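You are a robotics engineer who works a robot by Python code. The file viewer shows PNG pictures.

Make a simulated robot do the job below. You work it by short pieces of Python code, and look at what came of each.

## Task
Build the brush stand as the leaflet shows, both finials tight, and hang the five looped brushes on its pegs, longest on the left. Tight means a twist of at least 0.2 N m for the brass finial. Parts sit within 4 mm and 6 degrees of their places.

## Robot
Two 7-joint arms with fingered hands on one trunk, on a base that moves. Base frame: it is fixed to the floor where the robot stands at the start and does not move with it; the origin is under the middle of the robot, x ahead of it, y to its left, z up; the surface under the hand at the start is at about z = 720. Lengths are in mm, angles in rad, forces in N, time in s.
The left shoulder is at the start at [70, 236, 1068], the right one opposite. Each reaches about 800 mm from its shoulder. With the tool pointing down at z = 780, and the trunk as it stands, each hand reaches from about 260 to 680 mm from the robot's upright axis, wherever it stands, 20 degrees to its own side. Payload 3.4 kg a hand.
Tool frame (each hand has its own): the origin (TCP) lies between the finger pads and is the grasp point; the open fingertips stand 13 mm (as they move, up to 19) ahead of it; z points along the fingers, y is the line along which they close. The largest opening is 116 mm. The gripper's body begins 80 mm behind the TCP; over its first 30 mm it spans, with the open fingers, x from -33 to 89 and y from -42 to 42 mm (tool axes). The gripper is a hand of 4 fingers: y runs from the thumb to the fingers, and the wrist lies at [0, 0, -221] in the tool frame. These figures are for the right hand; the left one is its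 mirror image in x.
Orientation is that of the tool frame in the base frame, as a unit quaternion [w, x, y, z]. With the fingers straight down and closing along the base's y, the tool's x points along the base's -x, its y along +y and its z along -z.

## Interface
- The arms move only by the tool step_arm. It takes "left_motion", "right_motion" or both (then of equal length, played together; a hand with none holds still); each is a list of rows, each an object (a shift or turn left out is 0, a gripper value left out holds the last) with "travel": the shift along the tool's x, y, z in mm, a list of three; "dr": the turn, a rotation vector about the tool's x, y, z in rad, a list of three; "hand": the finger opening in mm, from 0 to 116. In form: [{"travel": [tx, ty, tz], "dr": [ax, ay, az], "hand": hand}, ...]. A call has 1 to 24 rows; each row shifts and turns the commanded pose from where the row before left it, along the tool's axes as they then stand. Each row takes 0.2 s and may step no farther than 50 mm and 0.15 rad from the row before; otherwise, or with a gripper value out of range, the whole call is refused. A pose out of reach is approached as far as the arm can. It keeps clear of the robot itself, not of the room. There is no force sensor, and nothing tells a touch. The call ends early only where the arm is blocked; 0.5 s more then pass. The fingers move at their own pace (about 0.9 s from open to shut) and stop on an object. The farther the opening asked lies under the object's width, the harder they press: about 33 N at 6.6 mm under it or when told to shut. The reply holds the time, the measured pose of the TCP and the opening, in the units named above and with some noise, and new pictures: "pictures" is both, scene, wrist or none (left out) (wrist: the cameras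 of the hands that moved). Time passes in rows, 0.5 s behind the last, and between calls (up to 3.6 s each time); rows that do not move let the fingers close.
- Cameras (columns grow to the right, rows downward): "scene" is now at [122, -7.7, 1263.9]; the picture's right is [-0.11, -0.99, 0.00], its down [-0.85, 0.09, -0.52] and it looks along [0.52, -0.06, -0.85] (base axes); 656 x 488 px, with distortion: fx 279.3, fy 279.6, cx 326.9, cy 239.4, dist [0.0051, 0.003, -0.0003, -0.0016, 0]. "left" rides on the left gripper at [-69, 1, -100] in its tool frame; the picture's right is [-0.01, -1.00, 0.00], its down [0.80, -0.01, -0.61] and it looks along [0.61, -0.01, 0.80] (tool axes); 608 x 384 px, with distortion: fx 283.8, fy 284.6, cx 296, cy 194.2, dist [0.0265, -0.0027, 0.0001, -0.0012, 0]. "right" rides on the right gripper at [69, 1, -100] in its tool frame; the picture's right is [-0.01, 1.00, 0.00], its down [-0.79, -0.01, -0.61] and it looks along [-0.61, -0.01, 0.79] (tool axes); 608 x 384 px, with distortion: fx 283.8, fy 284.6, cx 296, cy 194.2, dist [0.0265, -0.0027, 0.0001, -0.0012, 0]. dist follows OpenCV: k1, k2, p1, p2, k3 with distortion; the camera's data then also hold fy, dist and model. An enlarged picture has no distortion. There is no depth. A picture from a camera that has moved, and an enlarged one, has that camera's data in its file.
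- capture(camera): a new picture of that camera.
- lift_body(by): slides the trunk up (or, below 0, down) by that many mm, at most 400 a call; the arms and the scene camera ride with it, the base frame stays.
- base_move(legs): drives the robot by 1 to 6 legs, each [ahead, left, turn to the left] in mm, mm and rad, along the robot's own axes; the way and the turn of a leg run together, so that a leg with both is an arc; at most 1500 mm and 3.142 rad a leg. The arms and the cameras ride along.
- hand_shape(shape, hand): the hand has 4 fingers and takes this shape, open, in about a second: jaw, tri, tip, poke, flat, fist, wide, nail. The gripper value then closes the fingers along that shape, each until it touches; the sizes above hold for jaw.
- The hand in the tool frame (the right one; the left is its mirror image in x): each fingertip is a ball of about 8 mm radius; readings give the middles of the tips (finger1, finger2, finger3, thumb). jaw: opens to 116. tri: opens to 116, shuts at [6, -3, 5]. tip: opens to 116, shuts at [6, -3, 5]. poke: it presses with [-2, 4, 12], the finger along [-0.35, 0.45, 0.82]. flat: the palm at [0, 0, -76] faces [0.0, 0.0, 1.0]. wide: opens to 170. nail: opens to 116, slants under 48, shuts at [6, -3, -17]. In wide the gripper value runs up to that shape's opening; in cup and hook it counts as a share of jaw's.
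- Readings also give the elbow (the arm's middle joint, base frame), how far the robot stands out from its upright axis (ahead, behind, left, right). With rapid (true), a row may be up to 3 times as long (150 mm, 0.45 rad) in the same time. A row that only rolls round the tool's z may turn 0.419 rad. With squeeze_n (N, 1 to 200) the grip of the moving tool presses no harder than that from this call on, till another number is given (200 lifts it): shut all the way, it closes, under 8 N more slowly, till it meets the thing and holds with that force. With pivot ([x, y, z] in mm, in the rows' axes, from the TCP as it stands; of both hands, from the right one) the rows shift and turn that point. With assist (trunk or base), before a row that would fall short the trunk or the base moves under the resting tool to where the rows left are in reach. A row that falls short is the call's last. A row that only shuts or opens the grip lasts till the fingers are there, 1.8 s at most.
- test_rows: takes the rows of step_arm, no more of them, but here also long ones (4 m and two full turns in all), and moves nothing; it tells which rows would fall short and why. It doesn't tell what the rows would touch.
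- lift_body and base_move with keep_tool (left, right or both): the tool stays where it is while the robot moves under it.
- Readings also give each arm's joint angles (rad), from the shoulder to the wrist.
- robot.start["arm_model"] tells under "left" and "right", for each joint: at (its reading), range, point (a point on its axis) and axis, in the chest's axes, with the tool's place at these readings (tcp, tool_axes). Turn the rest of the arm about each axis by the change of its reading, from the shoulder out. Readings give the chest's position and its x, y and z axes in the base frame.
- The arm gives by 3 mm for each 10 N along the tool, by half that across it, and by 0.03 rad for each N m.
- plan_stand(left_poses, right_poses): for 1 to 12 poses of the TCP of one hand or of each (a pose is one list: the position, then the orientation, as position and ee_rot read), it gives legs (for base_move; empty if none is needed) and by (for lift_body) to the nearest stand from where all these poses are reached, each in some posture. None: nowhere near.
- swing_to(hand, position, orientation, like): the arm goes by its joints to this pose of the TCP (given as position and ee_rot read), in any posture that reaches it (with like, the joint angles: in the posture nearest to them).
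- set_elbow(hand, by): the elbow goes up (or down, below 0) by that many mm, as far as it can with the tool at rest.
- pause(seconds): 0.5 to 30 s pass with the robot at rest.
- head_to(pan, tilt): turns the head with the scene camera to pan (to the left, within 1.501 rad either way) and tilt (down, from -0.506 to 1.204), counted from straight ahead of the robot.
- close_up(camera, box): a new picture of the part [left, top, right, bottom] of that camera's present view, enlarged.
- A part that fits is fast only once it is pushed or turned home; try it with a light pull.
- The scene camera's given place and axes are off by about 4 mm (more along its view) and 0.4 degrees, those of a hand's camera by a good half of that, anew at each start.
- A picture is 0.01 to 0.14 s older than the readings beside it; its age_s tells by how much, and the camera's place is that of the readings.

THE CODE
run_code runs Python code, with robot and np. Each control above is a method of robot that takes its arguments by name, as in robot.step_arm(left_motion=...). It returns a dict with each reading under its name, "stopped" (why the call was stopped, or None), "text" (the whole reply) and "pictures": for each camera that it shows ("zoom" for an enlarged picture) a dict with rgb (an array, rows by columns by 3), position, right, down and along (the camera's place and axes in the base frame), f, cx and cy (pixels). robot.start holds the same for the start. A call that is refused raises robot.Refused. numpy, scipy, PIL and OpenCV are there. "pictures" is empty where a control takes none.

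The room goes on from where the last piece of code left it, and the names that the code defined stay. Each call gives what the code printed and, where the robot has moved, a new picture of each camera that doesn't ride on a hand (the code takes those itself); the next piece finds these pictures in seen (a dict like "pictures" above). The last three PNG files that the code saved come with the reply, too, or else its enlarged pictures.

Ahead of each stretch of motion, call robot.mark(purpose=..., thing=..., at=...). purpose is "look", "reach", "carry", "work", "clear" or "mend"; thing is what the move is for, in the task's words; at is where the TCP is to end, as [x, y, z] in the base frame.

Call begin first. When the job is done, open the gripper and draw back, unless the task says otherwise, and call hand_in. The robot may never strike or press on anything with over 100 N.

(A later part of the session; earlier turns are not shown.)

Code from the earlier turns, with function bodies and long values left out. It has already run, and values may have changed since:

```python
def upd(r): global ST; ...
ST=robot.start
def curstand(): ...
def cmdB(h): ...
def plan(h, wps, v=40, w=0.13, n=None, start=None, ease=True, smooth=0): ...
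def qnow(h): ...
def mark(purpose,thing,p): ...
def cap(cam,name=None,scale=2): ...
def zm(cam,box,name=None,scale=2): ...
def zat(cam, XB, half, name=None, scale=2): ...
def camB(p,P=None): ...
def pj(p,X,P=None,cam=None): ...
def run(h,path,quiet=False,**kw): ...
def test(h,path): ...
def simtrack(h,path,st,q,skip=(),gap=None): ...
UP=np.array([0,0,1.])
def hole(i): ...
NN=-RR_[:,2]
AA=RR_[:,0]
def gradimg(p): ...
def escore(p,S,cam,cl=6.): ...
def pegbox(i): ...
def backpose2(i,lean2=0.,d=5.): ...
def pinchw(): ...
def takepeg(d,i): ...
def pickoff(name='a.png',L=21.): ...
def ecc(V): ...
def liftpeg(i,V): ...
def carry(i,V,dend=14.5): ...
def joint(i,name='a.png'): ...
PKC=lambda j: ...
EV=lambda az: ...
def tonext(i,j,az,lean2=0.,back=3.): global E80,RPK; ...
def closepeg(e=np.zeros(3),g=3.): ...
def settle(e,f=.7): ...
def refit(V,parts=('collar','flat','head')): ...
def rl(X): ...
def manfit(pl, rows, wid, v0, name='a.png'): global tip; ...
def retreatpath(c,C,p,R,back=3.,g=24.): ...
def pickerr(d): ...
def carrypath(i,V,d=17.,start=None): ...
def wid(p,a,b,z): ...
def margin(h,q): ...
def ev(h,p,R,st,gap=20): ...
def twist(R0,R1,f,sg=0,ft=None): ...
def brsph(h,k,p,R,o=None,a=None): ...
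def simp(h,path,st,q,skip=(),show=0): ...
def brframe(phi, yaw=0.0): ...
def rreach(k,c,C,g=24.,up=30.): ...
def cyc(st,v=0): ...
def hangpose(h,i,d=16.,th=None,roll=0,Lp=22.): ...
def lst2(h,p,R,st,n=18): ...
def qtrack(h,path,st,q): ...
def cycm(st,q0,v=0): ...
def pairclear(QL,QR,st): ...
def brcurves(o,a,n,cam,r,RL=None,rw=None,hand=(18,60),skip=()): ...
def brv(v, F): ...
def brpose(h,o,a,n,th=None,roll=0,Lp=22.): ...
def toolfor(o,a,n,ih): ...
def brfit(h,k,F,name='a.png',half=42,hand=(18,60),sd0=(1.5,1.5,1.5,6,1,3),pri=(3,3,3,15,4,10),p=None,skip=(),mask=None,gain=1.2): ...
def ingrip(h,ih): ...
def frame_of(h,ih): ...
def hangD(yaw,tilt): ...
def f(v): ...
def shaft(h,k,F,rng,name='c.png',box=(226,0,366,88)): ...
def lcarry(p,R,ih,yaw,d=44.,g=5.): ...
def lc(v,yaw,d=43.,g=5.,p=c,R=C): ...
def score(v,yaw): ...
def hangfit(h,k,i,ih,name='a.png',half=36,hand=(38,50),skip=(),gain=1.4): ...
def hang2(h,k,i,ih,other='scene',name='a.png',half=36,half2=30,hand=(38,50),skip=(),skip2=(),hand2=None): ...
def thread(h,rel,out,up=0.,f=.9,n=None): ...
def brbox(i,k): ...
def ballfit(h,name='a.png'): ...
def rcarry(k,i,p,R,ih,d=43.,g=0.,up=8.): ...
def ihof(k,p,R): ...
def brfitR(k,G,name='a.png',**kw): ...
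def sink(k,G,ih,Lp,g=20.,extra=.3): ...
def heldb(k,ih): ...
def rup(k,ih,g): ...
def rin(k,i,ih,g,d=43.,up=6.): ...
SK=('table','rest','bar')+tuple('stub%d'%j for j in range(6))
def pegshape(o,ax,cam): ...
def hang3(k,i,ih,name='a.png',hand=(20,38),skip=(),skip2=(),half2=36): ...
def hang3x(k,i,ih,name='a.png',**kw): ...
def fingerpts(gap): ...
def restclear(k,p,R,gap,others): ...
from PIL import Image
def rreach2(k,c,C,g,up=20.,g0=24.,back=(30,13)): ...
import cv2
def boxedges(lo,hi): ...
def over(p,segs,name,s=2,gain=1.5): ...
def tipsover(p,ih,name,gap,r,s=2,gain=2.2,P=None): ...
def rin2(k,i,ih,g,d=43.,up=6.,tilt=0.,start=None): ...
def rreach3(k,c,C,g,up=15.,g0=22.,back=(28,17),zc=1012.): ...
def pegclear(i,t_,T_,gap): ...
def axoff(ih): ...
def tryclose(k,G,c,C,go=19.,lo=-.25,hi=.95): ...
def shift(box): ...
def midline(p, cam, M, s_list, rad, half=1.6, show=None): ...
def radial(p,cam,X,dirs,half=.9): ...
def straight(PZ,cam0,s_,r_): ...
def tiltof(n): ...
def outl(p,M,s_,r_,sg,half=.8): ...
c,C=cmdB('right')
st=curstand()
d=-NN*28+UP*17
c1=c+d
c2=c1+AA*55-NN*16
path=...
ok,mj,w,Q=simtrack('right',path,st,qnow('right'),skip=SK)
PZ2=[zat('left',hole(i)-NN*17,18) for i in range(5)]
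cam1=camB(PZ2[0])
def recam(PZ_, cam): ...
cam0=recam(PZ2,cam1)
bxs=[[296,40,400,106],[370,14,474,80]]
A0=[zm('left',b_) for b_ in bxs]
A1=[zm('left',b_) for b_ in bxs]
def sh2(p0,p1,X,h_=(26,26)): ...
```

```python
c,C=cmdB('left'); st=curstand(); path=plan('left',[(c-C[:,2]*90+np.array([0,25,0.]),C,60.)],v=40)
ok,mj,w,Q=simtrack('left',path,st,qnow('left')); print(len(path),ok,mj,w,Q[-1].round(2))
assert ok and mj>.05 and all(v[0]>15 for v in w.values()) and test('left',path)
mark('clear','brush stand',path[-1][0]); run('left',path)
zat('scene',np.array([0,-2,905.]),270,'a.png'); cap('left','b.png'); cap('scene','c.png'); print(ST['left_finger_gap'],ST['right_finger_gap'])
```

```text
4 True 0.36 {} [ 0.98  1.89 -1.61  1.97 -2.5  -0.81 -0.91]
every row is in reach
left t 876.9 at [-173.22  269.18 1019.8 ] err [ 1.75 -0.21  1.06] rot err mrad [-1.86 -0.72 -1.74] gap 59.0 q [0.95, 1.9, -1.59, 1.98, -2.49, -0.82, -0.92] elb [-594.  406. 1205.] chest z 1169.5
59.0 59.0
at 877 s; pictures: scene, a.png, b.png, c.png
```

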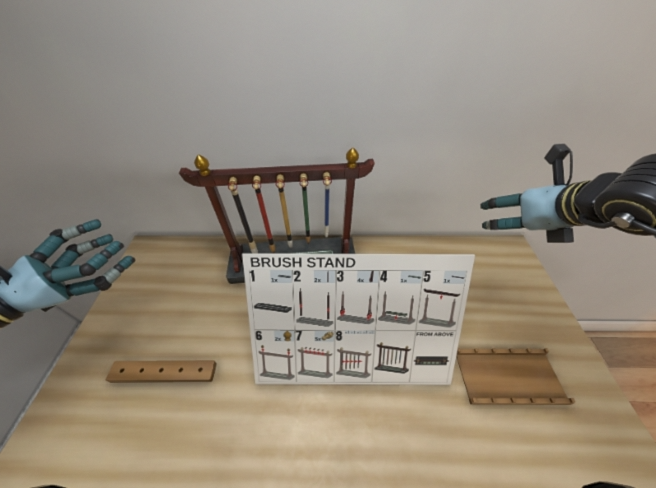

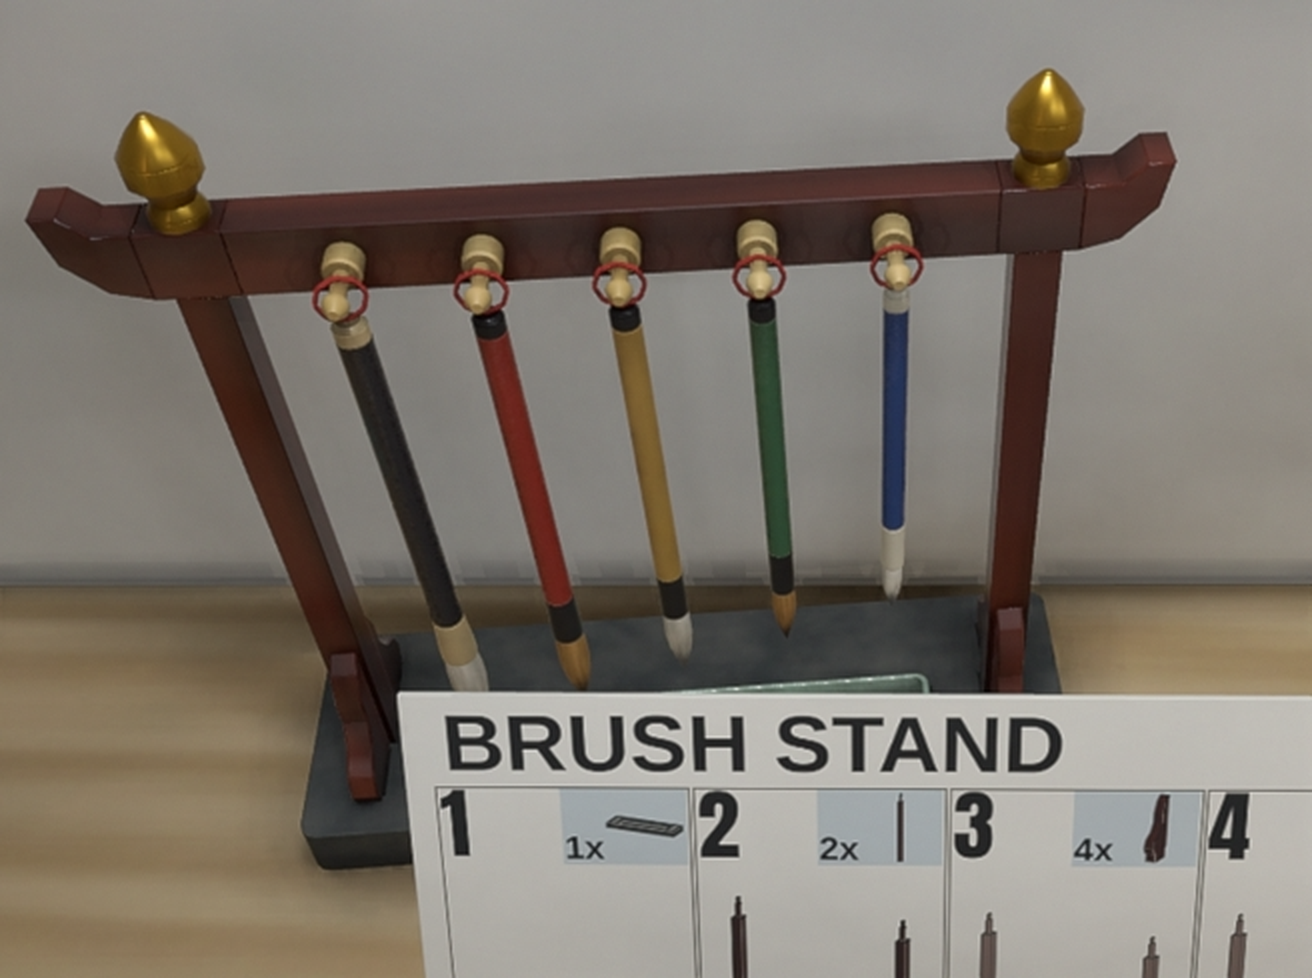

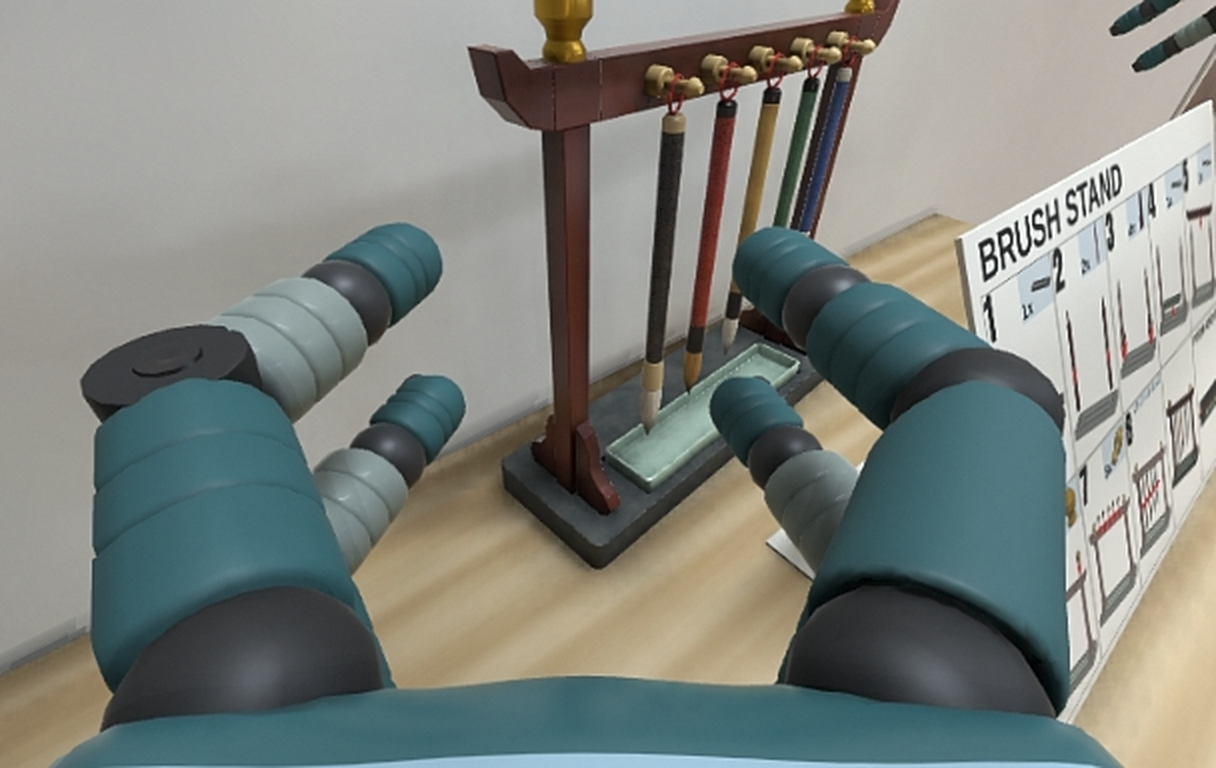

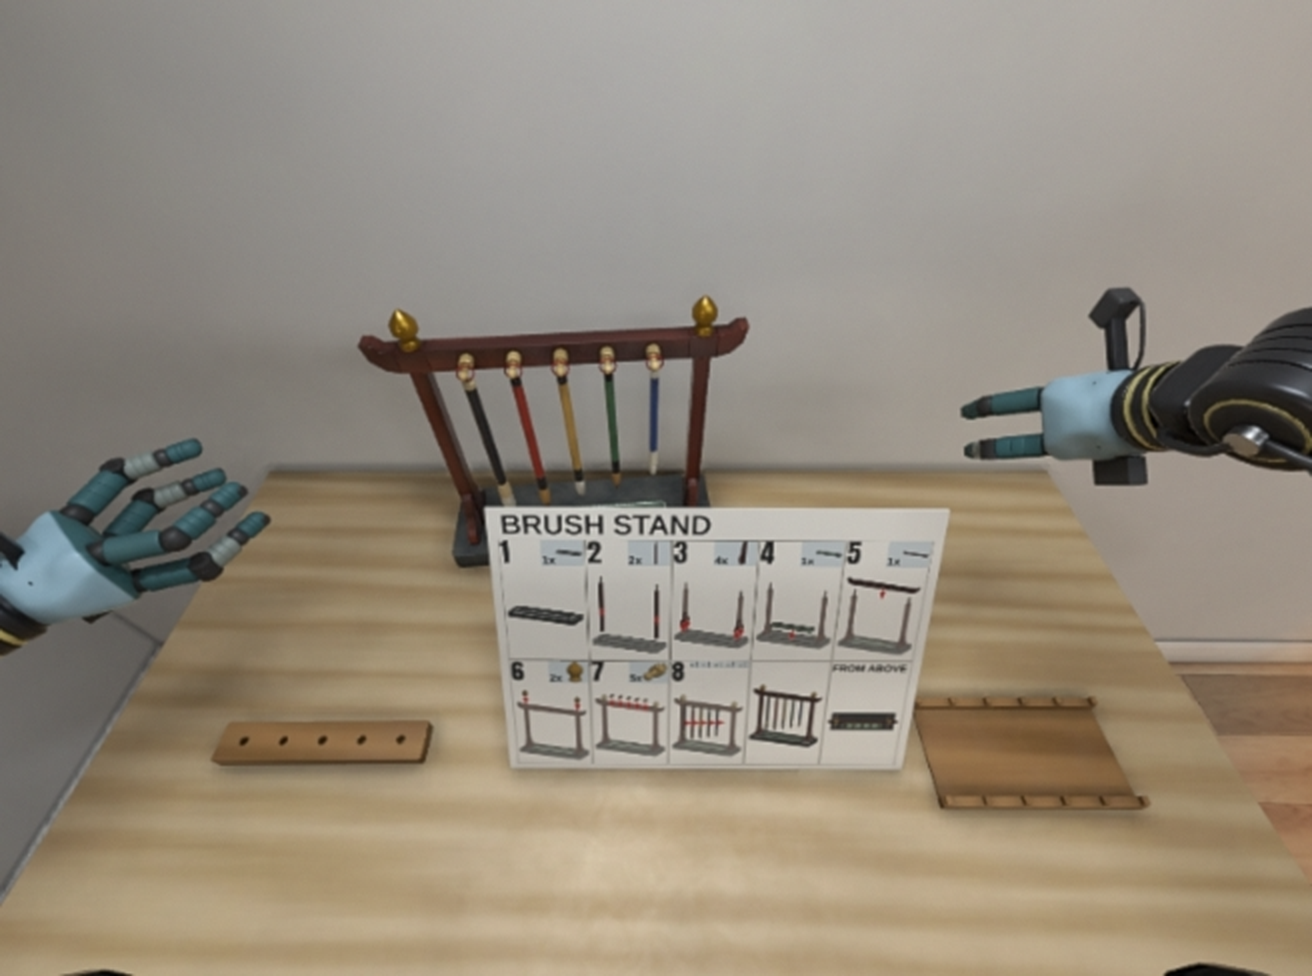

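Request:
hand_in()

```text
Handed in.
```

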